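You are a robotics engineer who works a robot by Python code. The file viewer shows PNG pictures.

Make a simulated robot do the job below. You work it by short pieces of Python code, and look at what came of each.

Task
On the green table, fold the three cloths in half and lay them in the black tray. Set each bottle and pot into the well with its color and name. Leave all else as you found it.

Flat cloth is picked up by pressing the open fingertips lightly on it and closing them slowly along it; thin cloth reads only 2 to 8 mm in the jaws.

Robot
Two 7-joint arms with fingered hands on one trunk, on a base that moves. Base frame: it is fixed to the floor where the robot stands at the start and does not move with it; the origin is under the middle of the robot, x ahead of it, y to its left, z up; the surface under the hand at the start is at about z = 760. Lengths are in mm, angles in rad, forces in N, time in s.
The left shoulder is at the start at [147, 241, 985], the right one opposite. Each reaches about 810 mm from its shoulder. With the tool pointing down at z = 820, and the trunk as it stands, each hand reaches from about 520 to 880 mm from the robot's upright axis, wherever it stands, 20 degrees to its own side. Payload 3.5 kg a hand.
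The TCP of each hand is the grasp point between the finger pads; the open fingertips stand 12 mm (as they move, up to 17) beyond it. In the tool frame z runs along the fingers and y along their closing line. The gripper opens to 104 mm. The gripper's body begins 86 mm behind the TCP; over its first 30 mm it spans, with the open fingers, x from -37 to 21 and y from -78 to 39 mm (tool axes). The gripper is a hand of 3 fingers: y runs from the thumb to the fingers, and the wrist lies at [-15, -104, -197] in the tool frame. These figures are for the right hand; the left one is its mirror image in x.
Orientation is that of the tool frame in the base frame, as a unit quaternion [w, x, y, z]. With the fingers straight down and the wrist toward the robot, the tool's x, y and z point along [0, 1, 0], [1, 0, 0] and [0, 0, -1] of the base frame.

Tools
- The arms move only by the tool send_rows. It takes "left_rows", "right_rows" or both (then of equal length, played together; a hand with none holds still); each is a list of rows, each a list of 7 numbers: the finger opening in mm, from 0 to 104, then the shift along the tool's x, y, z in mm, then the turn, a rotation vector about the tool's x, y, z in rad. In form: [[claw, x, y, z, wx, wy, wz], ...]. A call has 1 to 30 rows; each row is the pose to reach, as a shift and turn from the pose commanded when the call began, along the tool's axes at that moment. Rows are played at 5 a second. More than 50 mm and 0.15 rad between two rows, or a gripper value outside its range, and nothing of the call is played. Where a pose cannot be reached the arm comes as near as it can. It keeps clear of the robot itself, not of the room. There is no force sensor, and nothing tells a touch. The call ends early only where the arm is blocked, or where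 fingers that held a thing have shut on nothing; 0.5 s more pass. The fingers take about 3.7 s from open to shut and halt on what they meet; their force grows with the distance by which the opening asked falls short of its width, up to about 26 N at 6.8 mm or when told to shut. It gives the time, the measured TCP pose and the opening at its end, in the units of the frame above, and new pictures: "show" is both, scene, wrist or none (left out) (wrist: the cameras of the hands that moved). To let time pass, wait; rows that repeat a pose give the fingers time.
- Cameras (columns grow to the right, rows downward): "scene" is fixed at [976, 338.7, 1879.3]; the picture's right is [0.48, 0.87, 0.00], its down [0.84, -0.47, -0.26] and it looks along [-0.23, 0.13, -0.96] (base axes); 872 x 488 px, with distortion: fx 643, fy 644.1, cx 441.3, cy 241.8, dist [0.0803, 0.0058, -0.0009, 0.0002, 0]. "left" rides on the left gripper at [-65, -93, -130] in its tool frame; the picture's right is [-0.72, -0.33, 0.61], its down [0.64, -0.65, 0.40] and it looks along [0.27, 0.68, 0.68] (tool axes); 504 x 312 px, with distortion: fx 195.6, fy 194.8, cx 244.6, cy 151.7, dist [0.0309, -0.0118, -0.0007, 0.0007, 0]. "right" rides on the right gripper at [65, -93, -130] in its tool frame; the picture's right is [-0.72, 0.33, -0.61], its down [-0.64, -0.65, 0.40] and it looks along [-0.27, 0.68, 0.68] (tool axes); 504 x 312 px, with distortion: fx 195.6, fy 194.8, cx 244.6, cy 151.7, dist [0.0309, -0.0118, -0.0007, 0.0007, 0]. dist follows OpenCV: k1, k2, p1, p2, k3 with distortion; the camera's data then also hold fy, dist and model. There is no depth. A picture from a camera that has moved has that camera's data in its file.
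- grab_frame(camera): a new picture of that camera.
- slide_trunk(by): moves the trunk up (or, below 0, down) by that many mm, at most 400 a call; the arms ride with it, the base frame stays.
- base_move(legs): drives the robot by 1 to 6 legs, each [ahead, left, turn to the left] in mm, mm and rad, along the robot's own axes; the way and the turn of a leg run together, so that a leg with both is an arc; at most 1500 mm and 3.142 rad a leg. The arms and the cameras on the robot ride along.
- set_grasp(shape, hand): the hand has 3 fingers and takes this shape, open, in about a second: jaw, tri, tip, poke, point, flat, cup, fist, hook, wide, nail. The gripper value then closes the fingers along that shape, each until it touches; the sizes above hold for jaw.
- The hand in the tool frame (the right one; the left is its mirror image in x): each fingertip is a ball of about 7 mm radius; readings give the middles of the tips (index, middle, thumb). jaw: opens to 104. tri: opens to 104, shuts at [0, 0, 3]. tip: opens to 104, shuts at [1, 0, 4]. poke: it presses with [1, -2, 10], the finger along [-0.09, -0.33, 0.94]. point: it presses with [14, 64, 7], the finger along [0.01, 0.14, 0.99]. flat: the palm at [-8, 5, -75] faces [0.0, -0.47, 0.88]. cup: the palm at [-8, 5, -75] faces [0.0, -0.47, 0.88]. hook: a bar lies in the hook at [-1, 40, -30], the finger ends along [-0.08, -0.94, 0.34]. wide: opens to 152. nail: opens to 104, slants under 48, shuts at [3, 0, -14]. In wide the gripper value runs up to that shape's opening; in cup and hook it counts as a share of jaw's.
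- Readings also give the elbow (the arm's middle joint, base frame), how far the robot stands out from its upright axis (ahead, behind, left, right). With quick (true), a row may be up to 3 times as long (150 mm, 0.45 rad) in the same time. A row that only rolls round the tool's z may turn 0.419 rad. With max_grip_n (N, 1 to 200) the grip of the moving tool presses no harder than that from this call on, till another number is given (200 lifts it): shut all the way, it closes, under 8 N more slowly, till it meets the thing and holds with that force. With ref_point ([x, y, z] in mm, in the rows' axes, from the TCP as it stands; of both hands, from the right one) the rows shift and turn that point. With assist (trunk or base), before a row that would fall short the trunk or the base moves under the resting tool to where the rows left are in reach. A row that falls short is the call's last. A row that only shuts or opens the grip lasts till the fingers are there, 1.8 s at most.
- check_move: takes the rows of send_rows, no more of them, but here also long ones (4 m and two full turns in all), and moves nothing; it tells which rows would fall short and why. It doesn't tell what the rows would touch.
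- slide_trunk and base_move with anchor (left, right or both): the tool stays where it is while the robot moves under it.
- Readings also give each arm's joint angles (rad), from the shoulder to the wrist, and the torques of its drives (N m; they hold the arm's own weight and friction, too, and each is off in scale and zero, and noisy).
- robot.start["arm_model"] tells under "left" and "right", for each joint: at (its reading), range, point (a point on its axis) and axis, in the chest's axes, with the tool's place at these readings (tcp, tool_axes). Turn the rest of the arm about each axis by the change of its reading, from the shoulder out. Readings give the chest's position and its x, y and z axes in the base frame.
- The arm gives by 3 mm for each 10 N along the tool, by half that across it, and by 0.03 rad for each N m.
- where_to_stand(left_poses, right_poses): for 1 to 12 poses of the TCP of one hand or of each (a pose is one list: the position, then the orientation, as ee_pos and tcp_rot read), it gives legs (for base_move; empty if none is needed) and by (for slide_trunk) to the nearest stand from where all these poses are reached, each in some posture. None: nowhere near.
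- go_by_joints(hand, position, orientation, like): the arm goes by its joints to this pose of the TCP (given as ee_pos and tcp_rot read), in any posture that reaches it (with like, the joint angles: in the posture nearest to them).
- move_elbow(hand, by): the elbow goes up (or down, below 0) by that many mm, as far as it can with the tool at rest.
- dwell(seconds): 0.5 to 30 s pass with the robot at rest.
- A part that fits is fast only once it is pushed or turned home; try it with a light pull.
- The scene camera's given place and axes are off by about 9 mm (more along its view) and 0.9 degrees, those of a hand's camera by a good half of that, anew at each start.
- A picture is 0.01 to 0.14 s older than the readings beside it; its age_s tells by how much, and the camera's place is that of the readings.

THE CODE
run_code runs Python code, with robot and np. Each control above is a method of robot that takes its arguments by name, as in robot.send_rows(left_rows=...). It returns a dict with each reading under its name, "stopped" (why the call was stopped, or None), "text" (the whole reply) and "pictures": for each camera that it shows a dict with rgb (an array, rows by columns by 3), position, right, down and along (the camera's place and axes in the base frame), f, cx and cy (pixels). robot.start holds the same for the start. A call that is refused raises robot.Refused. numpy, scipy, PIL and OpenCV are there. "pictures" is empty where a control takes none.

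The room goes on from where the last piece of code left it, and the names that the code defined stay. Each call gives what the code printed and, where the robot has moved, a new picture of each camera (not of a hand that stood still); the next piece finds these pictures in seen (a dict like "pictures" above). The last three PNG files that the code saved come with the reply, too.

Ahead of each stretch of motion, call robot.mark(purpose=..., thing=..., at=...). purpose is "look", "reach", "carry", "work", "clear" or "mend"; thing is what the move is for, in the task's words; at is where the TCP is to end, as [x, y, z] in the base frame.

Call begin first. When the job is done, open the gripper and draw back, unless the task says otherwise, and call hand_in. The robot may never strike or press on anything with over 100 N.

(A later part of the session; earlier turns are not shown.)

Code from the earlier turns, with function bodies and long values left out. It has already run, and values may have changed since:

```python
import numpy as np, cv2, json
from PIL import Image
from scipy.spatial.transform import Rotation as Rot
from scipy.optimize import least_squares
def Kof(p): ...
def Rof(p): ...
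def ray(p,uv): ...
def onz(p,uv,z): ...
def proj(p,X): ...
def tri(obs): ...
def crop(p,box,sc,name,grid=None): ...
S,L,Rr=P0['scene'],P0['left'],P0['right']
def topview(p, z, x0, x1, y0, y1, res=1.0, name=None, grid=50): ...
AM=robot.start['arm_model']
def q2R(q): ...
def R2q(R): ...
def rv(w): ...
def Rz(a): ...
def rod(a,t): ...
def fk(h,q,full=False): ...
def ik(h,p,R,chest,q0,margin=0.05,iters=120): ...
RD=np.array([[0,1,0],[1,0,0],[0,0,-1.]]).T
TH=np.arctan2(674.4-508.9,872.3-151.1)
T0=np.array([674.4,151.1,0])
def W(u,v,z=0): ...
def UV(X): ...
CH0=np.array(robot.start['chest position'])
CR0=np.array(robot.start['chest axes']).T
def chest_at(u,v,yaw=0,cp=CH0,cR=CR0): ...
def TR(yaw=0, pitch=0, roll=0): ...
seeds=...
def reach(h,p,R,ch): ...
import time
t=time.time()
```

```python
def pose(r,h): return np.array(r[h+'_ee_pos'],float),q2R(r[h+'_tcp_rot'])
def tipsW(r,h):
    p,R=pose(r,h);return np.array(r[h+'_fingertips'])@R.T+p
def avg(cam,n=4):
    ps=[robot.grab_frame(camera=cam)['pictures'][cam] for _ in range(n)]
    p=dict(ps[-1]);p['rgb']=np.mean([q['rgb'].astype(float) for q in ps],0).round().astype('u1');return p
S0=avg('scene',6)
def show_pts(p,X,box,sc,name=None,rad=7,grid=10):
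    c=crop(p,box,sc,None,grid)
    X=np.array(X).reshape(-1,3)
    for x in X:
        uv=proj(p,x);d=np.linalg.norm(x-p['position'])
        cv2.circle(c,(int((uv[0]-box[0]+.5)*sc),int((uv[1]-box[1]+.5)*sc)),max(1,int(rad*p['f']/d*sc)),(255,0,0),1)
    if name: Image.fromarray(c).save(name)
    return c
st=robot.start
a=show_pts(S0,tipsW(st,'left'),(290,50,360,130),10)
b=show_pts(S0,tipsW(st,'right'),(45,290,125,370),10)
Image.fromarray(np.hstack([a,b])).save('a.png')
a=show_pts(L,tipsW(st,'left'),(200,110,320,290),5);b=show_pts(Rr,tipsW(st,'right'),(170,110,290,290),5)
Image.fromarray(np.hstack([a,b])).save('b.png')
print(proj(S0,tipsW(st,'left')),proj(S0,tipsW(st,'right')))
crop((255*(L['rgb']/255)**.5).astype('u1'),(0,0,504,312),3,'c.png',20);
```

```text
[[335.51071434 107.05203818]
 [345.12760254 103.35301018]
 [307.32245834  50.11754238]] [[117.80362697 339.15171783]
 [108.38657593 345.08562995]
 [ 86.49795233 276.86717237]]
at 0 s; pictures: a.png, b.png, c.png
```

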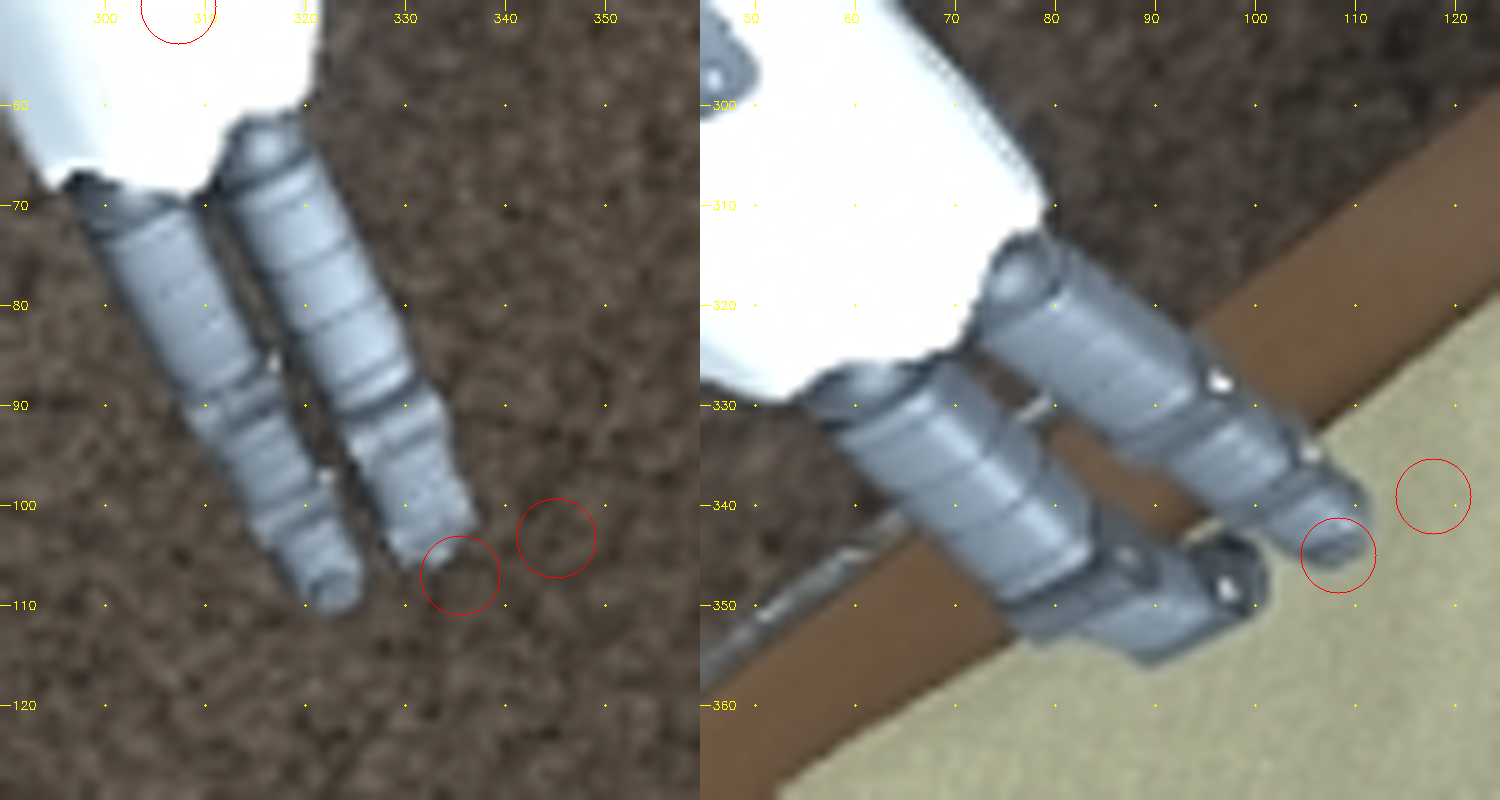

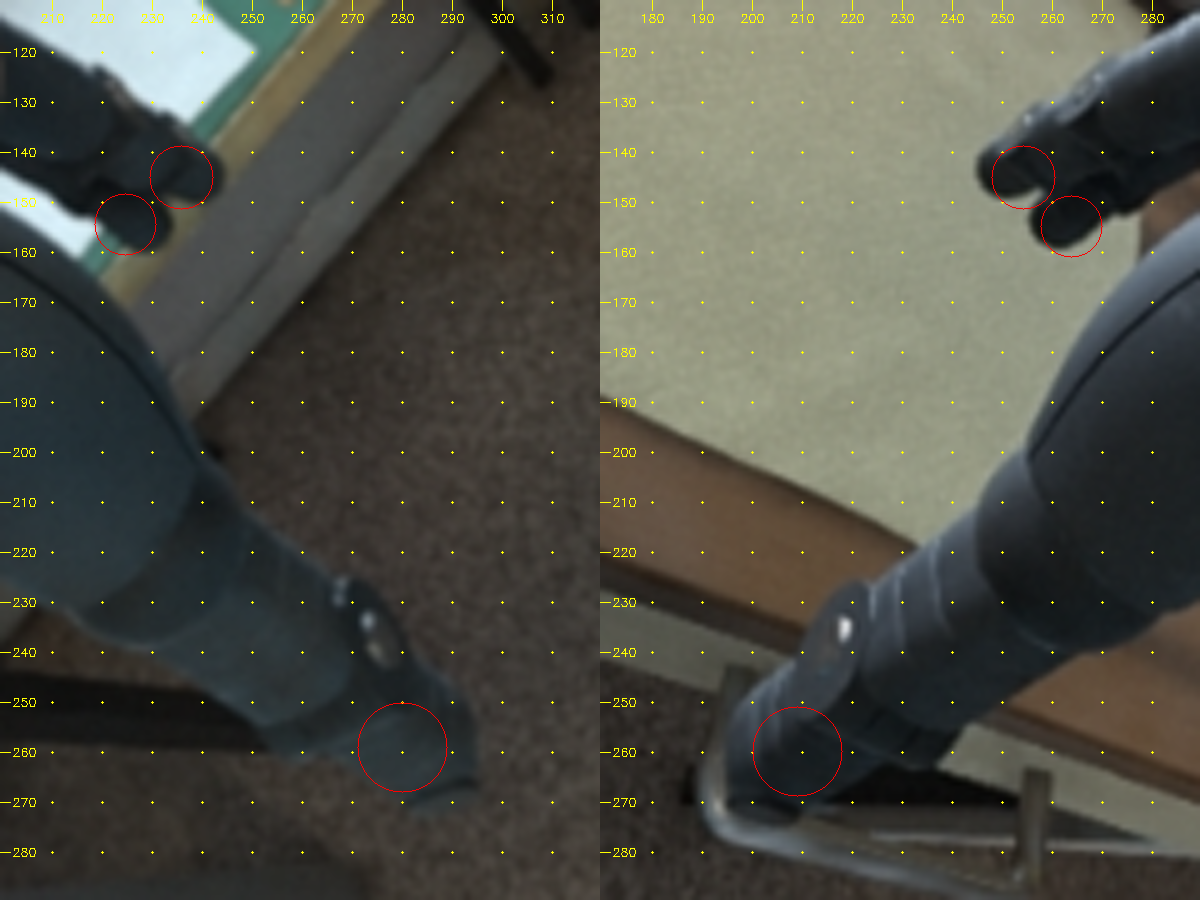

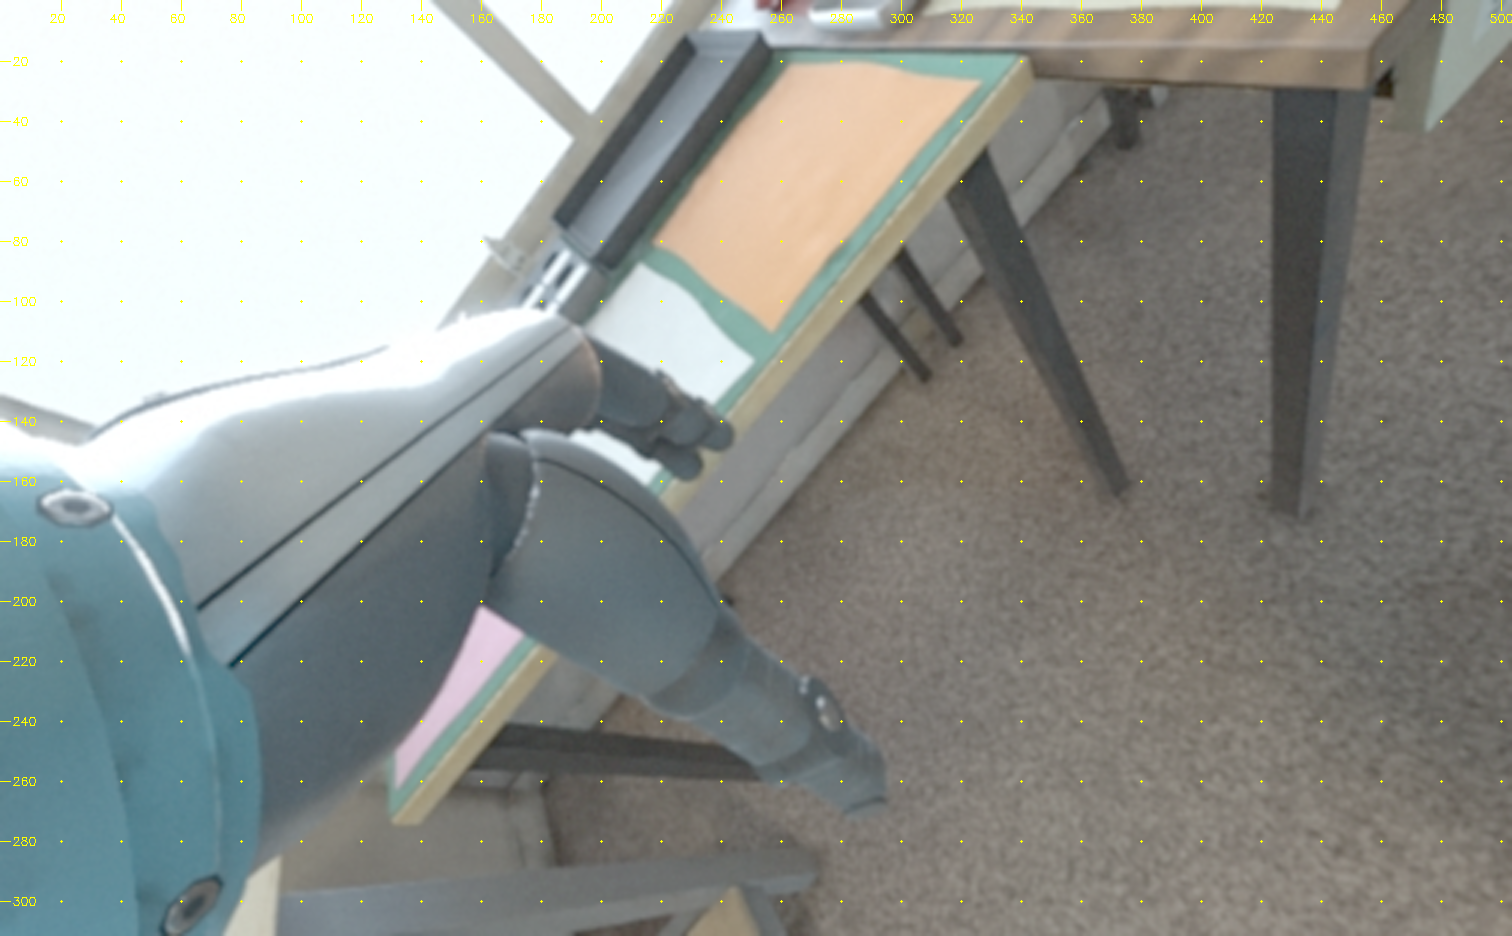

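```python
PICS={'S0':dict(S0,cam='scene'),'L0':dict(L,cam='left'),'R0':dict(Rr,cam='right')}
CAL={c:np.zeros(6) for c in('scene','left','right')}
def cor(p,cam=None,cal=None):
    cam=cam or p['cam'];c=(cal or CAL)[cam];R=Rof(p);q=dict(p)
    q['position']=np.array(p['position'])+R.T@c[3:]
    R2=rv(c[:3])@R;q['right'],q['down'],q['along']=R2;q['cam']=None
    return q
# observations: name -> list of (pic,uv,sigma)
OBS={
'or_nr':[('S0',(277.3,310.5),.4),('L0',(327,26.5),.7),('R0',(90,17),.7)],
'or_nl':[('S0',(375,231.5),.4),('L0',(257,110.5),.7)],
'or_fl':[('S0',(465.7,337.3),.4),('L0',(216.5,80),.7)],
'or_fr':[('S0',(367.3,424.5),.4),('L0',(262,21),1)],
'wh_nr':[('S0',(383.5,221.3),.4),('L0',(251,119.5),.7)],
'wh_fr':[('S0',(474.3,326),.4),('L0',(213,87),.7)],
'pk_nl':[('S0',(567.5,69),.4),('L0',(131.5,263),.7)],
'be_nl':[('S0',(195.5,260),.5),('R0',(26,133.5),.7)],
'be_fl':[('S0',(293,384.5),.5),('R0',(169.5,19),1)],
}
PLANE={k:'tab' for k in OBS if k[:2] in('or','wh','pk')}
tl,tr_=tipsW(st,'left'),tipsW(st,'right')
KNOWN=[('S0',tl[0],(322.3,107.5),1.),('S0',tl[1],(332.3,103),1.5),('S0',tr_[0],(107.5,342.3),1.),('S0',tr_[1],(97.5,347.8),1.2),
 ('L0',tl[0],(236.3,144.6),1.2),('R0',tr_[0],(254.5,144.6),1.2)]
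PLZ={'tab':767.};ZPRI={}
def BA(verbose=True):
    global CAL,PTS
    names=list(OBS);pl=list(PLZ)
    X0=[]
    for n in names:
        o=OBS[n]
        X0.append(tri([(cor(PICS[k]),uv) for k,uv,_ in o])[0] if len(o)>1 else onz(cor(PICS[o[0][0]]),o[0][1],PLZ[PLANE[n]]))
    x0=np.r_[CAL['scene'],CAL['left'],CAL['right'],[PLZ[k] for k in pl],np.ravel(X0)]
    def unpack(x): return dict(scene=x[:6],left=x[6:12],right=x[12:18]),dict(zip(pl,x[18:18+len(pl)])),x[18+len(pl):].reshape(-1,3)
    bypic={}
    for i,n in enumerate(names):
        for k,uv,sg in OBS[n]: bypic.setdefault(k,[]).append((i,uv,sg))
    def res(x):
        cal,pz,X=unpack(x);r=[]
        r+=list(cal['scene']/np.array([.011]*3+[6,6,9]))
        for c in('left','right'): r+=list(cal[c]/np.array([.006]*3+[3,3,4]))
        cp={k:cor(PICS[k],cal=cal) for k in set(bypic)|{k[0] for k in KNOWN}}
        for k,o in bypic.items():
            uv=proj(cp[k],X[[a[0] for a in o]]).reshape(-1,2)
            r+=list(((uv-np.array([a[1] for a in o]))/np.array([a[2] for a in o])[:,None]).ravel())
        for k,Xk,uv,sg in KNOWN: r+=list((proj(cp[k],Xk)-uv)/sg)
        for i,n in enumerate(names):
            if n in PLANE: r.append((X[i,2]-pz[PLANE[n]])/(.7 if PLANE[n]=='tab' else .2))
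        for k,(z,sg) in ZPRI.items(): r.append((pz[k]-z)/sg)
        return np.array(r)
    sol=least_squares(res,x0,x_scale='jac',loss='soft_l1',f_scale=2)
    cal,pz,X=unpack(sol.x);CAL={k:v.copy() for k,v in cal.items()};PLZ.update(pz);PTS=dict(zip(names,X))
    C=np.linalg.inv(sol.jac.T@sol.jac);sd=np.sqrt(np.diag(C))
    print('cost',round(sol.cost,1),'n',len(sol.fun)-len(x0))
    for c in CAL: print(c,np.degrees(CAL[c][:3]).round(2),CAL[c][3:].round(1))
    print({k:(round(pz[k],1),round(sd[18+i],1)) for i,k in enumerate(pl)})
    if verbose:
        sdX=sd[18+len(pl):].reshape(-1,3)
        for i,n in enumerate(names): print(n,X[i].round(1),sdX[i].round(1),[(k,(proj(cor(PICS[k]),X[i])-uv).round(1).tolist()) for k,uv,_ in OBS[n]])
        for k,Xk,uv,sg in KNOWN: print(k,(proj(cor(PICS[k]),Xk)-uv).round(1))
BA()
crop((255*(L['rgb']/255)**.6).astype('u1'),(40,240,290,312),6,'a.png',10);
crop((255*(S0['rgb']/255)**.6).astype('u1'),(380,0,720,140),4,'b.png',20);
```

```text
cost 6.5 n 29
scene [ 0.2  -0.53 -0.78] [ 7.7 -0.9 -1.9]
left [ 0.24  0.   -0.05] [-0.5  0.1 -6.7]
right [ 0.09 -0.09 -0.1 ] [-0.1  0.2  1.5]
{'tab': (np.float64(762.9), np.float64(1.8))}
or_nr [686.2 192.1 762.8] [1.2 1.  1.8] [('S0', [0.0, 0.1]), ('L0', [0.0, -0.3]), ('R0', [-0.2, -0.0])]
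or_nl [644.5 406.8 762.8] [1.4 1.3 1.9] [('S0', [-0.0, -0.0]), ('L0', [-0.2, -0.0])]
or_fl [890.  452.7 763.1] [1.9 1.6 1.9] [('S0', [0.0, 0.0]), ('L0', [0.4, 0.5])]
or_fr [931.9 238.2 763. ] [1.7 1.5 1.9] [('S0', [0.1, -0.0]), ('L0', [1.0, -0.4])]
wh_nr [635.3 429.3 762.9] [1.4 1.3 1.9] [('S0', [-0.1, 0.0]), ('L0', [-0.2, 0.1])]
wh_fr [880.5 475.5 762.9] [1.9 1.7 1.9] [('S0', [-0.0, 0.0]), ('L0', [-0.3, 0.1])]
pk_nl [543.5 883.3 762.9] [2.4 3.3 1.9] [('S0', [-0.0, 0.1]), ('L0', [-0.2, 0.2])]
be_nl [534.8 108.8 764.8] [1.2 1.1 2.3] [('S0', [0.0, -0.0]), ('R0', [0.0, 0.0])]
be_fl [811.9 160.5 762.1] [1.5 1.3 2.6] [('S0', [0.1, -0.2]), ('R0', [0.9, 0.2])]
S0 [ 0.6 -0.8]
S0 [ 0.2 -0.1]
S0 [-0.6 -0. ]
S0 [-0.   0.6]
L0 [ 0.2 -0.3]
R0 [-0.4 -0.1]
at 0 s; pictures: a.png, b.png
```

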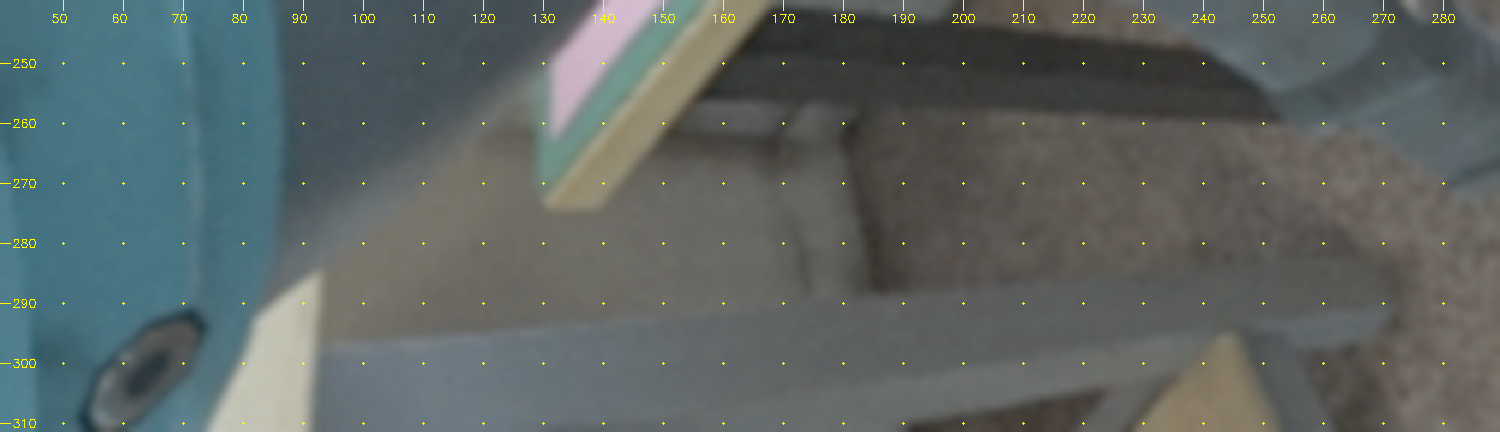

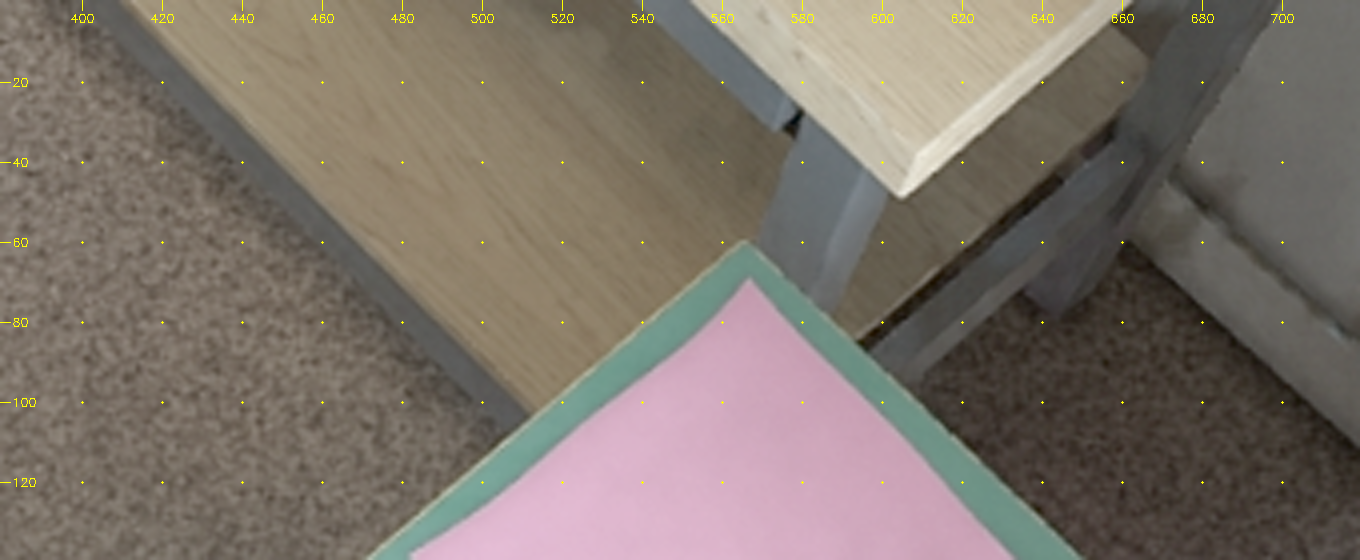

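```python
Sc,Lc,Rc=cor(PICS['S0']),cor(PICS['L0']),cor(PICS['R0'])
a,b=onz(Sc,[(262,315.5),(566,60)],761)
TH=np.arctan2(a[0]-b[0],b[1]-a[1]);T0=np.r_[a[:2],0];print(TH,T0)
def tt(n,o):
    X,r=tri(o);print(n,UV(X).round(0),r)
tt('bench low corner',[(Sc,(605,49)),(Lc,(93,284))])
tt('wood corner',[(Sc,(197,243)),(Lc,(456,17))])
print('wood leg foot',UV(onz(Lc,[(425,170),(436,173)],0)).round(0),'green leg foot',UV(onz(Lc,(374,164),0)).round(0),'bench foot',UV(onz(Lc,[(270,283),(271,293)],0)).round(0))
print('base',UV(onz(Sc,[(240,160),(150,245)],100)).round(0),UV([0,0,0]))
crop((255*(S0['rgb']/255)**.6).astype('u1'),(360,300,620,488),5,'b.png',10);
crop((255*(L['rgb']/255)**.6).astype('u1'),(150,0,280,120),8,'a.png',10);
crop((255*(S0['rgb']/255)**.6).astype('u1'),(0,0,280,280),4,'c.png',20);
```

```text
0.21055810214213477 [680.35070842 165.44459893   0.        ]
bench low corner [ 33. 805. 799.] [array([ 1.3, -8.3]), array([ 5.9, -6.1])]
wood corner [-181.   -5.  757.] [array([ 0.1, -0. ]), array([ 0.1, -0. ])]
wood leg foot [[-128.  -33.    0.]
 [-160.  -42.    0.]] green leg foot [28. 48.  0.] bench foot [[ -4. 833.   0.]
 [-39. 856.   0.]]
base [[-600.  168.  100.]
 [-561. -174.  100.]] [-699.90363437  -19.59347724    0.        ]
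at 0 s; pictures: b.png, a.png, c.png
```

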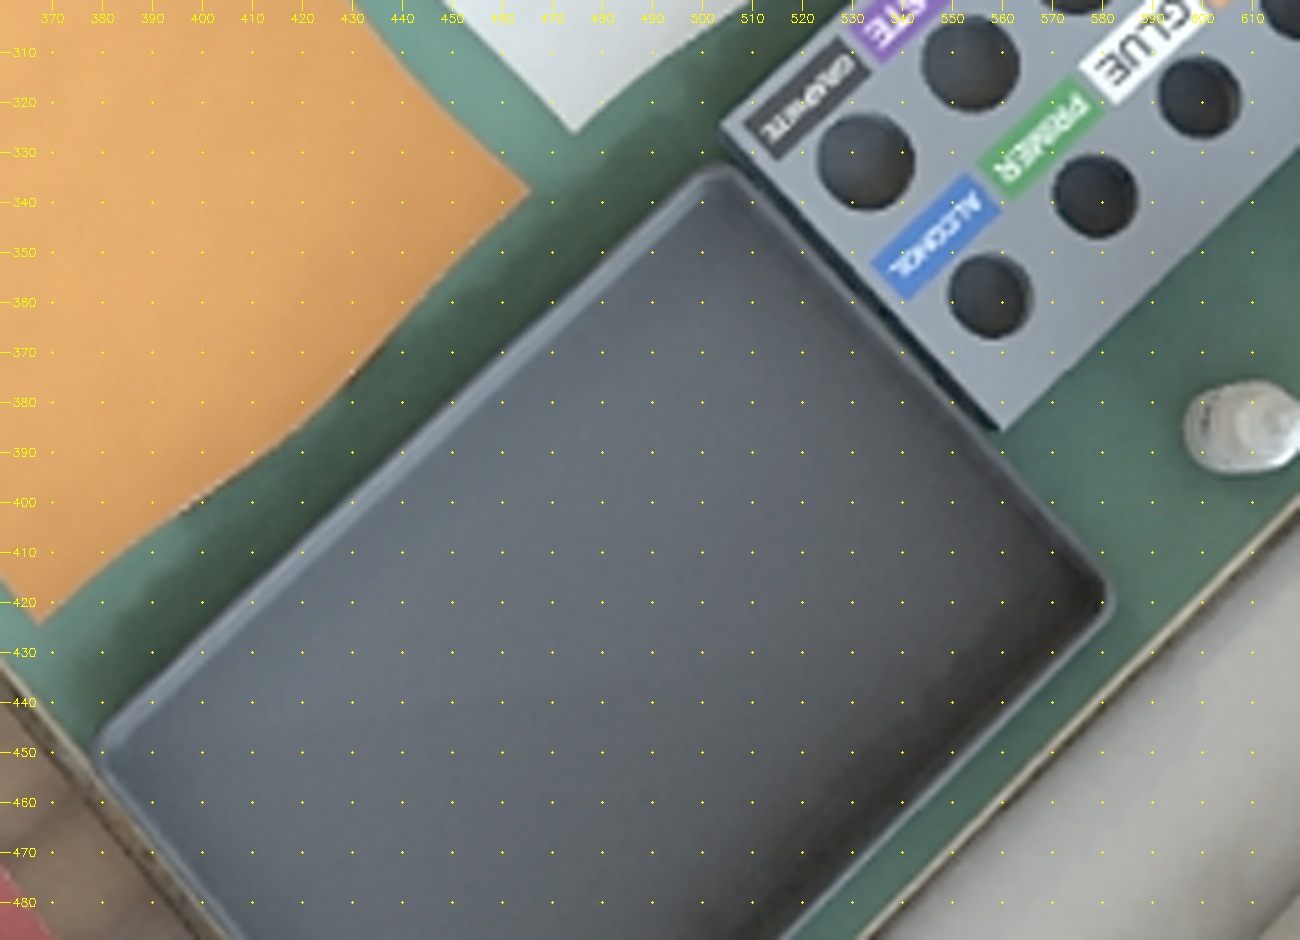

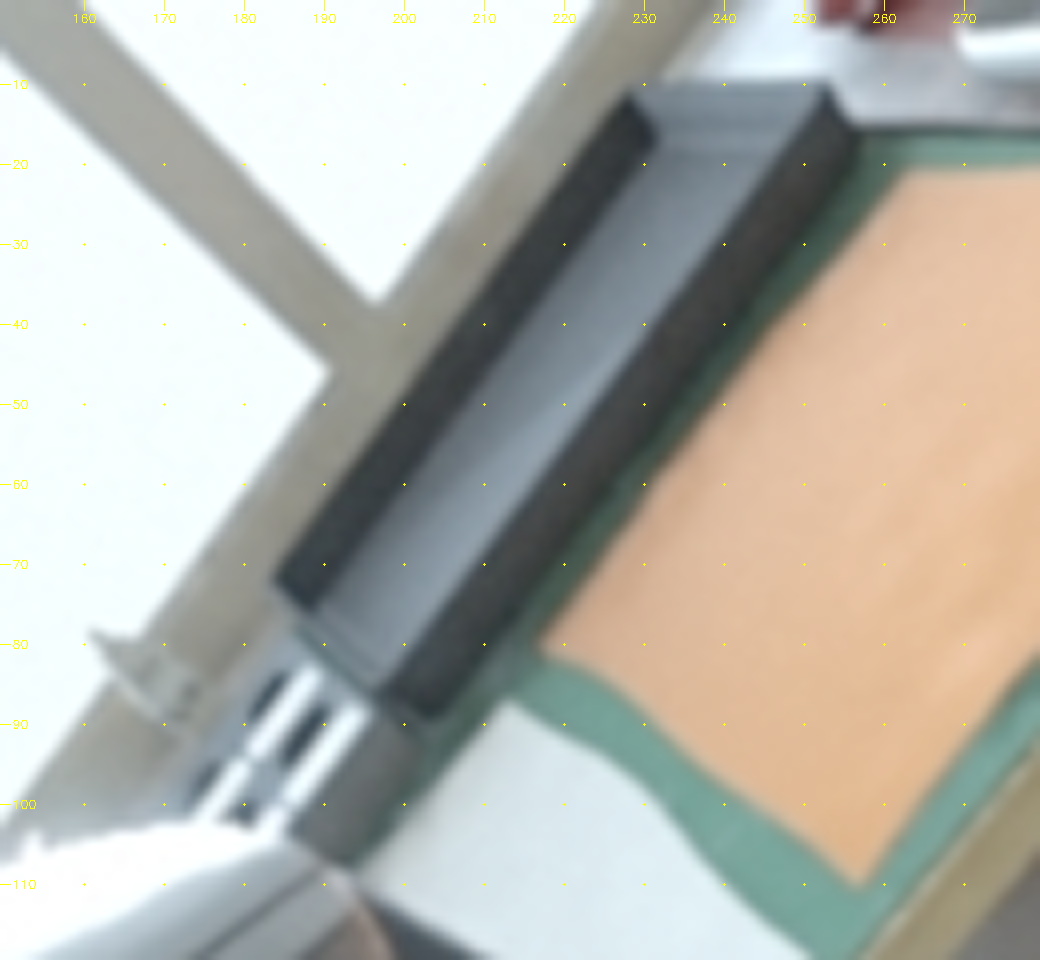

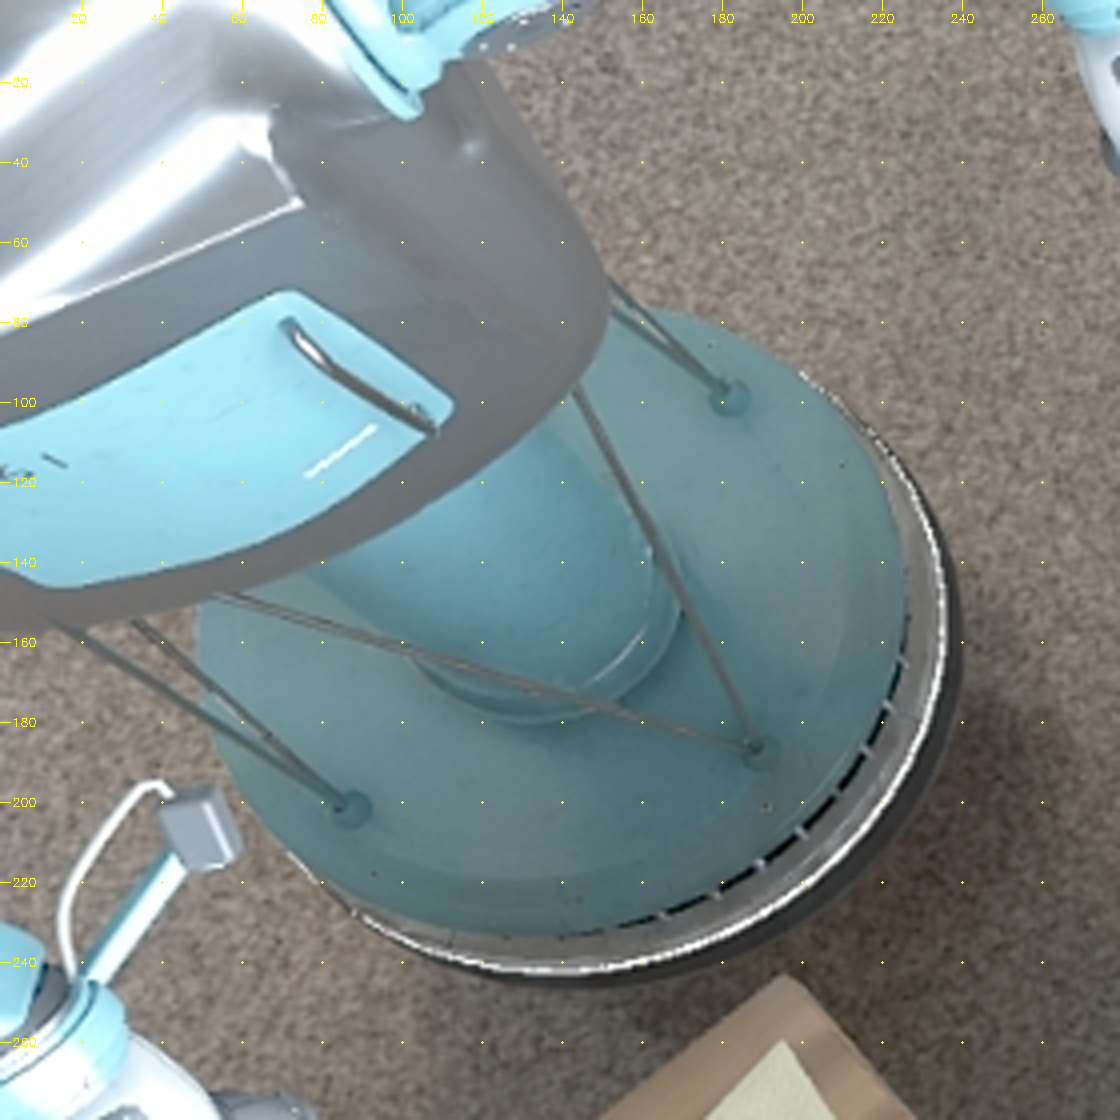

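```python
for z in (800,820,840,860,880):
    X=onz(Sc,(605,49),z);X2=onz(Sc,(608,38.5),z);print(z,UV(X).round(0),proj(Lc,X).round(0),UV(X2).round(0),proj(Lc,X2).round(0))
tt('tray nr',[(Sc,(378,449)),(Lc,(253,10))]);tt('tray nl',[(Sc,(503,331.5)),(Lc,(197,87))]);tt('tray fl',[(Sc,(583,420)),(Lc,(183.5,72))])
last=dict(robot.start)
CMD={h:list(pose(last,h))+[104.] for h in('left','right')}
LOG=[]
def upd(r):
    global last
    last=dict(last,**{k:v for k,v in r.items() if k!='pictures'});LOG.append({k:v for k,v in r.items() if k!='pictures'})
def rep(r=None,hs=('left','right')):
    r=r or last
    print('t',r.get('time_s'),'stopped',r.get('stopped'),'chest',r.get('chest position'),'base',r.get('robot x, y, heading'))
    for h in hs:
        p,R=pose(r,h)
        print(h,'uvz',UV(p).round(1),'err',((p-CMD[h][0])@Rz(TH)).round(1),'rot',Rot.from_matrix(CMD[h][1].T@R).as_rotvec().round(3),'w',r[h+'_width'],'tips',r[h+'_fingertips'],'elbow',UV(r[h+'_elbow']).round(0),'q',r[h+'_joint angles'],'tq',r[h+'_joint torques'])
def mkrows(wps,durs,smooth=0.5):
    # wps: {hand:[(pos,R,open),...]} in the base frame; durs: seconds per leg
    T=np.r_[0,np.cumsum(durs)];tot=T[-1]+smooth;n=int(np.ceil(tot/0.2-1e-6));ts=np.arange(1,n+1)*tot/n
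    out={}
    for h,w in wps.items():
        p0,R0,o0=CMD[h];V=[np.r_[o0,np.zeros(6)]]
        for p,R,o in w: V.append(np.r_[o,R0.T@(np.array(p)-p0),Rot.from_matrix(R0.T@R).as_rotvec()])
        V=np.array(V);off=np.linspace(0,smooth,11)
        out[h+'_rows']=[[float(np.mean(np.interp(t-off,T,V[:,j]))) for j in range(7)] for t in ts]
        for r_ in out[h+'_rows']: r_[0]=min(max(r_[0],0),104)
    return out
def chk(wps,durs,smooth=.5):
    r=robot.check_move(**mkrows(wps,durs,smooth));print(r['text']);return r
def go(wps,durs,smooth=.5,show='none',hold=0,quiet=False,**kw):
    rows=mkrows(wps,durs,smooth)
    for k in rows: rows[k]+= [rows[k][-1]]*hold
    r=robot.send_rows(**rows,show=show,**kw);upd(r)
    for h,w in wps.items():
        if r['stopped'] is None: CMD[h]=[np.array(w[-1][0],float),w[-1][1],w[-1][2]]
        else: CMD[h]=list(pose(r,h))+[w[-1][2]]
    if r['stopped']: print(r['text'])
    if not quiet: rep(r,list(wps))
    return r
def basepose(r=None):
    x,y,a=(r or last)['robot x, y, heading'];return np.array([x,y,0]),a
def leg_to(u,v,hd):
    b,a=basepose();d=Rz(a).T@(W(u,v)-b);return [float(d[0]),float(d[1]),float(TH+hd-a)]
def drive(legs,**kw):
    b0,a0=basepose();m0={h:pose(last,h) for h in CMD}
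    r=robot.base_move(legs=legs,**kw);upd(r)
    for h in CMD:
        p,R=pose(r,h);D=R@m0[h][1].T;yaw=np.arctan2(D[1,0],D[0,0])
        CMD[h][0]=p+Rz(yaw)@(CMD[h][0]-m0[h][0]);CMD[h][1]=Rz(yaw)@CMD[h][1]
    if r['stopped']: print(r['text'])
    b,a=basepose();print('base uv',UV(b).round(1),'hd',round(np.degrees(a-TH),2));rep(r);return r
def rel_to(stand,p,R):
    # pose that, ridden from the present base place to the stand, becomes (p,R)
    b,a=basepose();u,v,hd=stand;D=Rz(a-TH-hd)
    return b+D@(np.array(p)-W(u,v)),D@R
# cloth outlines
tv=None
def cloth_outline(p,seed,tol=40):
    im=cv2.GaussianBlur(p['rgb'],(3,3),0).astype(float);c=im[seed[1],seed[0]]
    n=im/np.linalg.norm(im,axis=2,keepdims=True);cn=c/np.linalg.norm(c)
    m=((np.linalg.norm(n-cn,axis=2)<tol/300)&(im.sum(2)>.55*c.sum())).astype('u1')
    _,lab=cv2.connectedComponents(m);m=(lab==lab[seed[1],seed[0]]).astype('u1')
    ct=max(cv2.findContours(m,cv2.RETR_EXTERNAL,cv2.CHAIN_APPROX_NONE)[0],key=len)[:,0]
    return UV(onz(p,ct,763))
OUT={}
for n,sd in dict(orange=(372,325),white=(475,240),pink=(570,150)).items():
    o=cloth_outline(Sc,sd);OUT[n]=o;c=(o.max(0)+o.min(0))/2
    print(n,o.min(0).round(),o.max(0).round())
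    for v in np.linspace(o[:,1].min()+20,o[:,1].max()-20,5):
        k=o[np.abs(o[:,1]-v)<2];print('  v',round(v),k[:,0].min().round(),k[:,0].max().round(),((k[:,0].min()+k[:,0].max())/2).round(1))
    k=o[np.abs(o[:,0]-c[0])<3];print('  mid edges v',k[:,1].min().round(),k[:,1].max().round())
```

```text
800 [ 44. 791. 800.] [102. 270.] [ 33. 810. 800.] [ 97. 280.]
820 [ 49. 778. 820.] [ 96. 264.] [ 38. 797. 820.] [ 91. 274.]
840 [ 55. 766. 840.] [ 89. 258.] [ 44. 785. 840.] [ 84. 268.]
860 [ 60. 753. 860.] [ 83. 252.] [ 49. 772. 860.] [ 78. 262.]
880 [ 65. 741. 880.] [ 76. 246.] [ 55. 759. 880.] [ 70. 256.]
tray nr [303.   9. 789.] [array([-0.2,  0.1]), array([-0.1,  0.1])]
tray nl [301. 291. 786.] [array([ 1. , -0.8]), array([ 0.5, -0.4])]
tray fl [492. 286. 787.] [array([-0.4,  0.3]), array([-0.2,  0.2])]
orange [ 14.  15. 763.] [270. 241. 763.]
  v 35 14.0 260.0 137.0
  v 82 20.0 265.0 142.4
  v 128 20.0 270.0 144.8
  v 174 21.0 268.0 144.3
  v 221 21.0 265.0 142.6
  mid edges v 16.0 237.0
white [ 11. 256. 763.] [270. 487. 763.]
  v 276 11.0 261.0 135.9
  v 324 17.0 265.0 141.0
  v 371 17.0 270.0 143.5
  v 419 19.0 267.0 142.6
  v 467 17.0 264.0 140.8
  mid edges v 257.0 483.0
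pink [ 12. 500. 763.] [271. 730. 763.]
  v 520 13.0 259.0 136.2
  v 568 17.0 266.0 141.6
  v 615 18.0 270.0 143.8
  v 663 19.0 267.0 143.0
  v 710 18.0 264.0 141.3
  mid edges v 500.0 724.0
at 0 s; pictures: none, as the robot has not moved
```

```python
D=np.radians
def test(stand,poses):
    ch=chest_at(*stand);out=[]
    for h,p,R in poses:
        q,e,a,pts=reach(h,p,R,ch);out.append((h[0],int(e+300*a),UV(pts[3]).round().astype(int).tolist(),round(q[3],2)))
    print(stand[:2],round(np.degrees(stand[2])),out)
YW=D(9)
poses=[('left',W(143,215,777),TR(-YW)),('right',W(141,38,777),TR(YW)),('left',W(143,215,900),TR(-YW)),('right',W(141,38,900),TR(YW)),
('left',W(470,238,890),TR(-YW,D(25))),('right',W(470,61,890),TR(YW,D(25))),('left',W(340,238,782),TR(-YW,D(5))),('right',W(340,61,782),TR(YW,D(5)))]
for stand in[(-400,185,D(-4)),(-385,190,D(-5)),(-375,200,D(-6))]: test(stand,poses)
stand=(-385,190,D(-5))
wl=rel_to(stand,W(143,215,850),TR(-YW));wr=rel_to(stand,W(141,38,850),TR(YW));print(wl[0],wr[0],leg_to(*stand))
mid=(np.array([500,280,880.]),Rot.from_matrix([CMD['left'][1],wl[1]]).mean().as_matrix(),75)
r=chk({'left':[mid,(*wl,48)],'right':[((CMD['right'][0]+wr[0])/2,Rot.from_matrix([CMD['right'][1],wr[1]]).mean().as_matrix(),75),(*wr,48)]},[1.2,1.2]);print(r.keys())
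```

```text
(-400, 185) -4 [('l', 0, [30, 507, 873], np.float64(2.16)), ('r', 0, [-40, -261, 963], np.float64(2.19)), ('l', 60, [27, 550, 1051], np.float64(2.1)), ('r', 0, [-35, -252, 1023], np.float64(2.11)), ('l', 0, [43, 320, 913], np.float64(0.87)), ('r', 0, [33, -72, 997], np.float64(0.55)), ('l', 0, [-11, 299, 818], np.float64(1.4)), ('r', 0, [17, -162, 964], np.float64(1.27))]
(-385, 190) -5 [('l', 0, [47, 504, 866], np.float64(2.22)), ('r', 0, [-33, -263, 963], np.float64(2.23)), ('l', 53, [47, 548, 1054], np.float64(2.16)), ('r', 0, [-28, -254, 1023], np.float64(2.15)), ('l', 0, [52, 313, 892], np.float64(1.03)), ('r', 0, [42, -94, 995], np.float64(0.72)), ('l', 0, [-4, 297, 806], np.float64(1.5)), ('r', 0, [24, -170, 963], np.float64(1.34))]
(-375, 200) -6 [('l', 0, [69, 509, 882], np.float64(2.25)), ('r', 0, [-34, -263, 963], np.float64(2.26)), ('l', 50, [68, 550, 1031], np.float64(2.19)), ('r', 0, [-29, -254, 1023], np.float64(2.18)), ('l', 0, [59, 313, 880], np.float64(1.13)), ('r', 0, [46, -102, 994], np.float64(0.8)), ('l', 0, [2, 300, 799], np.float64(1.56)), ('r', 0, [25, -171, 963], np.float64(1.39))]
[524.1527055   68.97533466 850.        ] [ 537.2338544  -107.55195372  850.        ] [263.3986821077754, 272.2084824778141, 0.1252916395424183]
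left hand would fall short: row 14, 15 (row 14: joint 2 at its end (1 is at the shoulder); short by 4.0 mm and 0.0 rad; another posture of the arm reaches the last pose; with assist the robot looks for a place from which the rows are in reach)
left fingertips at the last pose, as now bent (base frame): [[582.0, 59.0, 847.0], [584.0, 76.0, 846.0], [466.0, 73.0, 848.0]]
right fingertips at the last pose, as now bent (base frame): [[592.0, -88.0, 847.0], [597.0, -104.0, 846.0], [480.0, -122.0, 848.0]]
dict_keys(['stopped', 'text', 'left hand would fall short', 'left fingertips at the last pose, as now bent (base frame)', 'right fingertips at the last pose, as now bent (base frame)', 'pictures'])
at 0 s; pictures: scene
```

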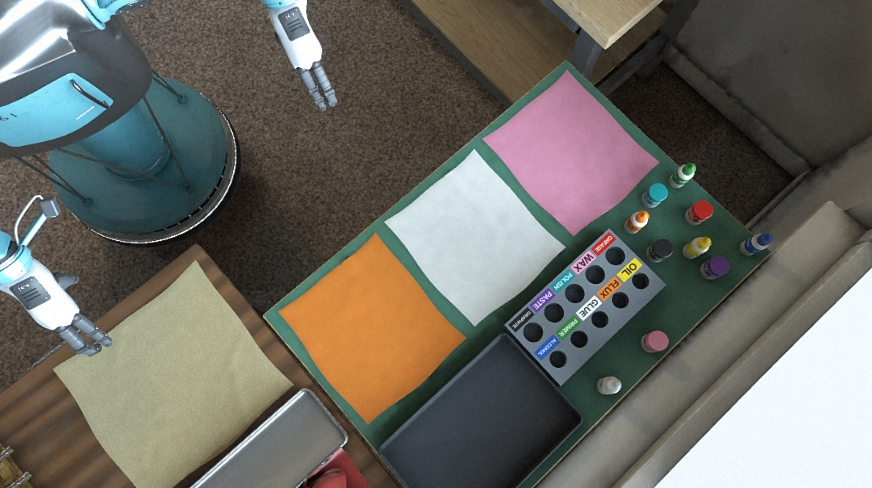

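```python
def chest(r=None):
    r=r or last;return np.array(r['chest position']),np.array(r['chest axes']).T
tp=np.array([545,150,880.]);tR=Rz(D(-4))@RD
for sd in([2.0,0.428,1.42,1.99,-1.05,-1.68,-1.49],[1.6,0.7,1.42,1.99,-.5,-1.68,-1.2],[1.2,0.9,1.42,1.99,0,-1.68,-1.]):
    q,e,a,pts=ik('left',tp,tR,chest(),sd);print(q.round(2),round(e,1),pts[3].round())
    q0=np.array(last['left_joint angles']);cp,cR=chest()
    for s_ in np.linspace(0,1,6):
        p,R,pts,_=fk('left',q0+(q-q0)*s_,True);print('   ',(cR@p+cp).round(),(cR@R)[:,2].round(2),(cR@pts[3]+cp).round())
```

```text
[ 2.92 -0.35  2.52  2.04 -1.55 -1.   -1.55] 106.0 [ 328.  152. 1212.]
    [395. 433. 903.] [ 0.  0. -1.] [110. 530. 903.]
    [ 333.  632. 1066.] [ 0.68  0.47 -0.57] [164. 490. 814.]
    [179. 750. 922.] [ 0.48  0.68 -0.55] [298. 426. 799.]
    [309. 647. 680.] [ 0.51  0.09 -0.85] [420. 343. 902.]
    [525. 409. 706.] [ 0.27 -0.55 -0.79] [ 436.  249. 1076.]
    [570. 253. 870.] [-0.06 -0.22 -0.97] [ 328.  152. 1212.]
[ 2.92 -0.35  2.52  2.04 -1.55 -1.   -1.55] 106.0 [ 328.  152. 1212.]
    [395. 433. 903.] [ 0.  0. -1.] [110. 530. 903.]
    [ 333.  632. 1066.] [ 0.68  0.47 -0.57] [164. 490. 814.]
    [179. 750. 922.] [ 0.48  0.68 -0.55] [298. 426. 799.]
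    [309. 647. 680.] [ 0.51  0.09 -0.85] [420. 343. 902.]
    [525. 409. 706.] [ 0.27 -0.55 -0.79] [ 436.  249. 1076.]
    [570. 253. 870.] [-0.06 -0.22 -0.97] [ 328.  152. 1212.]
[-0.32  2.48  0.9   2.2   1.42 -1.    1.46] 0.1 [ 321.  408. 1168.]
    [395. 433. 903.] [ 0.  0. -1.] [110. 530. 903.]
    [447. 393. 930.] [ 0.03  0.02 -1.  ] [149. 543. 969.]
    [490. 339. 941.] [ 0.05  0.03 -1.  ] [ 193.  536. 1032.]
    [522. 277. 936.] [ 0.05  0.02 -1.  ] [ 239.  510. 1089.]
    [541. 212. 915.] [ 0.04  0.01 -1.  ] [ 283.  466. 1135.]
    [545. 150. 880.] [-0.  0. -1.] [ 321.  408. 1168.]
at 0 s; pictures: none, as the robot has not moved
```

```python
import itertools
qr=np.array(AM['right']['at']);pr,Rr_,ptr,_=fk('right',qr,True);M=np.diag([1,-1,1.])
for sg in itertools.product([1,-1],repeat=3):
    s_=np.array([1,1,sg[0],1,sg[1],1,sg[2]]);p,R,pts,_=fk('left',qr*s_,True)
    print(sg,(p-M@pr).round(),(pts[3]-M@ptr[3]).round(),(pts[5]-M@ptr[5]).round())
rng=np.random.default_rng(0)
def family(h,p,R,ch,n=60):
    lo,hi=np.array(AM[h]['range']).T;o=[]
    for i in range(n):
        q,e,a,pts=ik(h,p,R,ch,rng.uniform(lo,hi),iters=60)
        if e<1 and a<.005:o.append((q,pts[3]))
    o.sort(key=lambda t:t[1][2]);return o
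for q,e in family('left',tp,tR,chest(),80): print(q.round(2),e.round())
```

```text
(1, 1, 1) [ 0. -0.  0.] [ 0. -0.  0.] [-0.  0. -0.]
(1, 1, -1) [36. 36. 57.] [ 0. -0.  0.] [-0.  0. -0.]
(1, -1, 1) [-123.   52.  363.] [ 0. -0.  0.] [0. 0. 0.]
(1, -1, -1) [-192.   86.  358.] [ 0. -0.  0.] [0. 0. 0.]
(-1, 1, 1) [-408.  568.  268.] [-21.  52. -10.] [-220.  530. -101.]
(-1, 1, -1) [-338.  598.  258.] [-21.  52. -10.] [-220.  530. -101.]
(-1, -1, 1) [-235.  667.  -64.] [-21.  52. -10.] [-220.  530. -101.]
(-1, -1, -1) [-238.  605. -109.] [-21.  52. -10.] [-220.  530. -101.]
[ 1.61  0.63 -0.84  2.2   0.97 -1.95  1.09] [397. 400. 921.]
[ 1.61  0.63 -0.84  2.2   0.97 -1.95  1.09] [397. 400. 921.]
[ 1.61  0.63 -0.84  2.2   0.97 -1.95  1.09] [397. 400. 921.]
[ 1.61  0.63 -0.84  2.2   0.97 -1.95  1.1 ] [397. 401. 922.]
[ 1.62  0.63 -0.84  2.2  -2.17  1.95 -2.04] [397. 401. 922.]
[ 1.62  0.63 -0.84  2.2   0.97 -1.95  1.1 ] [397. 401. 923.]
[ 1.65  0.66 -0.89  2.2   1.   -1.91  1.12] [395. 407. 932.]
[ 1.66  0.66 -0.9   2.2   1.01 -1.9   1.13] [395. 408. 934.]
[ 1.81  0.74 -1.08  2.2  -2.05  1.78 -1.94] [388. 424. 968.]
[ 1.84  0.75 -1.11  2.2   1.1  -1.76  1.21] [386. 426. 974.]
[ 1.96  0.78 -1.25  2.2   1.15 -1.66  1.26] [ 380.  434. 1000.]
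[-1.1   2.34  1.8   2.2   1.18 -1.61  1.28] [ 376.  437. 1015.]
[ 2.06  0.8  -1.36  2.2   1.19 -1.59  1.29] [ 375.  438. 1018.]
[ 2.07  0.8  -1.37  2.2  -1.95  1.59 -1.85] [ 375.  438. 1020.]
[-0.84  2.33  1.5   2.2  -1.88  1.42 -1.79] [ 361.  440. 1065.]
[ 2.4   0.81 -1.75  2.2  -1.85  1.35 -1.77] [ 355.  438. 1083.]
[ 2.53  0.78 -1.9   2.2   1.32 -1.26  1.4 ] [ 346.  434. 1107.]
[ 2.56  0.77 -1.93  2.2   1.33 -1.24  1.4 ] [ 344.  432. 1113.]
[-0.58  2.37  1.2   2.2   1.33 -1.23  1.4 ] [ 344.  432. 1114.]
[ 2.61  0.76 -1.99  2.2   1.35 -1.2   1.41] [ 340.  429. 1123.]
[ 2.69  0.73 -2.08  2.2   1.37 -1.13  1.43] [ 334.  423. 1139.]
[ 2.82  0.66 -2.24  2.2  -1.73  1.   -1.69] [ 322.  408. 1167.]
[ 2.85  0.64 -2.28  2.2   1.43 -0.96  1.46] [ 318.  404. 1175.]
[-0.27  2.51  0.84  2.2   1.43 -0.94  1.47] [ 316.  401. 1179.]
[-0.27  2.52  0.84  2.2  -1.71  0.94 -1.67] [ 316.  400. 1180.]
[-0.27  2.52  0.84  2.2  -1.71  0.94 -1.67] [ 316.  400. 1180.]
[-0.27  2.52  0.84  2.2  -1.71  0.94 -1.67] [ 316.  400. 1180.]
[-0.27  2.52  0.84  2.2  -1.71  0.94 -1.67] [ 316.  400. 1180.]
[-0.27  2.52  0.84  2.2  -1.71  0.94 -1.67] [ 316.  400. 1180.]
[-0.27  2.52  0.84  2.2   1.43 -0.94  1.47] [ 315.  400. 1180.]
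[-0.27  2.52  0.84  2.2   1.43 -0.94  1.47] [ 315.  400. 1180.]
[-0.27  2.52  0.83  2.2   1.43 -0.94  1.47] [ 315.  400. 1180.]
[-0.27  2.52  0.83  2.2   1.43 -0.94  1.47] [ 315.  400. 1180.]
[-0.27  2.52  0.83  2.2   1.43 -0.94  1.47] [ 315.  400. 1180.]
[ 2.91  0.6  -2.35  2.2  -1.69  0.9  -1.67] [ 311.  394. 1188.]
[ 2.91  0.6  -2.35  2.2  -1.69  0.89 -1.67] [ 311.  393. 1189.]
at 0 s; pictures: none, as the robot has not moved
```

```python
for h in seeds: seeds[h]=[[2.0,0.6,-1.35,2.0,1.1,-1.66,1.4],[1.5,.5,-1,1.,.6,-1.2,1.]]
tp=np.array([545,130,880.])
q,e,a,pts=ik('left',tp,tR,chest(),[2.0,0.75,-1.33,2.2,1.15,-1.63,1.3]);print(q.round(2),round(e,1),pts[3].round());qL=q
q0=np.array(last['left_joint angles']);cp,cR=chest()
for s_ in np.linspace(0,1,11):
    p,R,pts,_=fk('left',q0+(q-q0)*s_,True);print('   ',(cR@p+cp).round(),(cR@R)[:,2].round(2),(cR@pts[3]+cp).round())
```

```text
[ 2.02  0.72 -1.32  2.18  1.16 -1.65  1.32] 0.0 [ 390.  420. 1012.]
    [395. 433. 903.] [ 0.  0. -1.] [110. 530. 903.]
    [415. 412. 886.] [-0.   -0.13 -0.99] [130. 524. 880.]
    [438. 383. 873.] [-0.01 -0.24 -0.97] [157. 517. 861.]
    [462. 346. 867.] [-0.03 -0.33 -0.94] [191. 508. 850.]
    [483. 303. 866.] [-0.06 -0.38 -0.92] [227. 498. 846.]
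    [501. 259. 870.] [-0.09 -0.4  -0.91] [266. 486. 852.]
    [513. 216. 875.] [-0.11 -0.38 -0.92] [303. 473. 868.]
    [521. 177. 879.] [-0.12 -0.32 -0.94] [336. 460. 894.]
    [526. 148. 881.] [-0.11 -0.24 -0.97] [362. 446. 927.]
    [534. 131. 880.] [-0.07 -0.13 -0.99] [381. 433. 967.]
    [545. 130. 880.] [ 0. -0. -1.] [ 390.  420. 1012.]
at 0 s; pictures: none, as the robot has not moved
```

```python
robot.mark(purpose='reach',thing='orange cloth',at=[float(x) for x in W(143,215,850)])
r=robot.go_by_joints(hand='left',position=tp.tolist(),orientation=R2q(tR),like=qL.tolist());upd(r);CMD['left'][:2]=[tp,tR];rep(r)
def snap(tag,cams=('scene','left','right'),n=3):
    for c in cams:
        PICS[c[0].upper()+tag]=dict(avg(c,n),cam=c)
    STATE[tag]=dict(last)
STATE={'0':dict(robot.start)}
snap('1')
stand=(-390,190,D(-5))
if r['stopped'] is None:
    lg=leg_to(*stand);print(lg)
```

```text
t 4.3 stopped None chest [128.6, 0.0, 991.7] base [0.2, -0.9, -0.002]
left uvz [-139.6   -6.1  880.3] err [0.2 0.3 0.3] rot [-0.    -0.003  0.002] w 103.7 tips [[-5.7, 57.7, 3.4], [11.4, 59.1, 3.8], [-0.4, -58.2, 2.1]] elbow [-229.  308. 1005.] q [1.984, 0.719, -1.279, 2.175, 1.148, -1.672, 1.302] tq [12.06, -0.53, 4.67, -1.27, -0.47, 0.23, 0.01]
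right uvz [-158.4 -185.5  851.6] err [-0.3  0.3  0.3] rot [0. 0. 0.] w 103.5 tips [[5.5, 57.6, 2.6], [-10.8, 58.6, 4.4], [0.6, -58.7, 1.5]] elbow [-348. -443. 1007.] q [2.002, 0.428, -1.421, 1.99, 1.049, -1.681, 1.489] tq [11.19, 0.54, 5.61, -0.76, -0.73, 0.23, 0.05]
[258.5112098401281, 271.15367688767986, 0.1252916395424183]
at 4 s; pictures: scene, left
```

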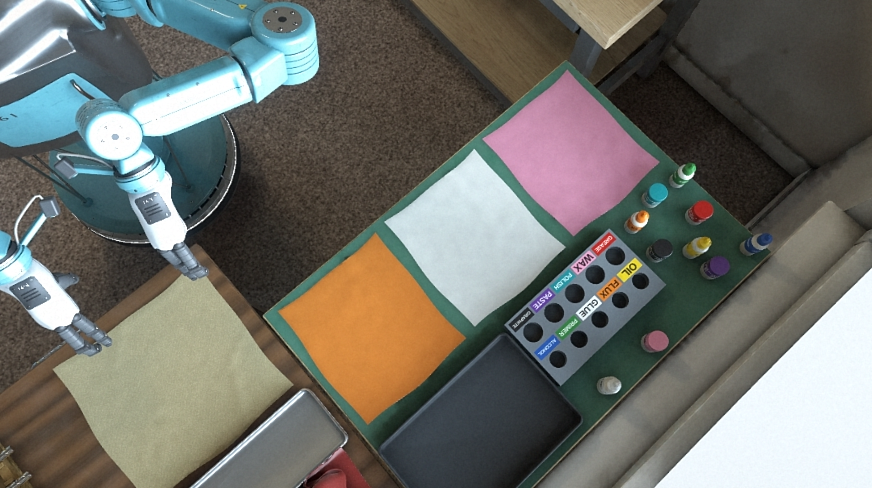

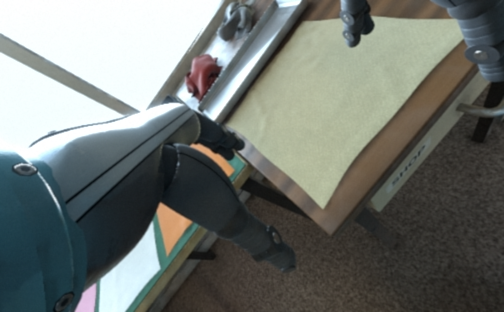

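```python
def arc(lg):
    a=lg[2];d=Rz(-a/2)@np.array([lg[0],lg[1],0])/np.sinc(a/2/np.pi);return [float(d[0]),float(d[1]),float(a)]
S1=(-390,195,D(-5))
r=drive([arc(leg_to(*S1))]);snap('2')
```

```text
base uv [-384.2  194.3    0. ] hd -5.02
t 6.9 stopped None chest [391.7, 288.0, 991.6] base [264.0, 275.1, 0.123]
left uvz [169.6 272.  879.7] err [0.1 0.3 0.3] rot [ 0.    -0.003  0.002] w 103.7 tips [[-5.7, 57.7, 3.4], [11.4, 59.1, 3.8], [-0.4, -58.2, 2.1]] elbow [  43.  573. 1004.] q [1.983, 0.719, -1.279, 2.175, 1.147, -1.672, 1.302] tq [12.47, -0.38, 4.5, -1.06, -0.37, 0.2, 0.03]
right uvz [172.5  91.7 851.1] err [-0.3  0.2  0.3] rot [-0.  0. -0.] w 103.7 tips [[5.5, 57.6, 2.6], [-10.8, 58.6, 4.4], [0.6, -58.7, 1.5]] elbow [  15. -186. 1007.] q [2.002, 0.428, -1.421, 1.99, 1.049, -1.681, 1.489] tq [11.56, 0.57, 6.03, -0.42, -0.58, 0.1, 0.06]
at 7 s; pictures: scene, right, left
```

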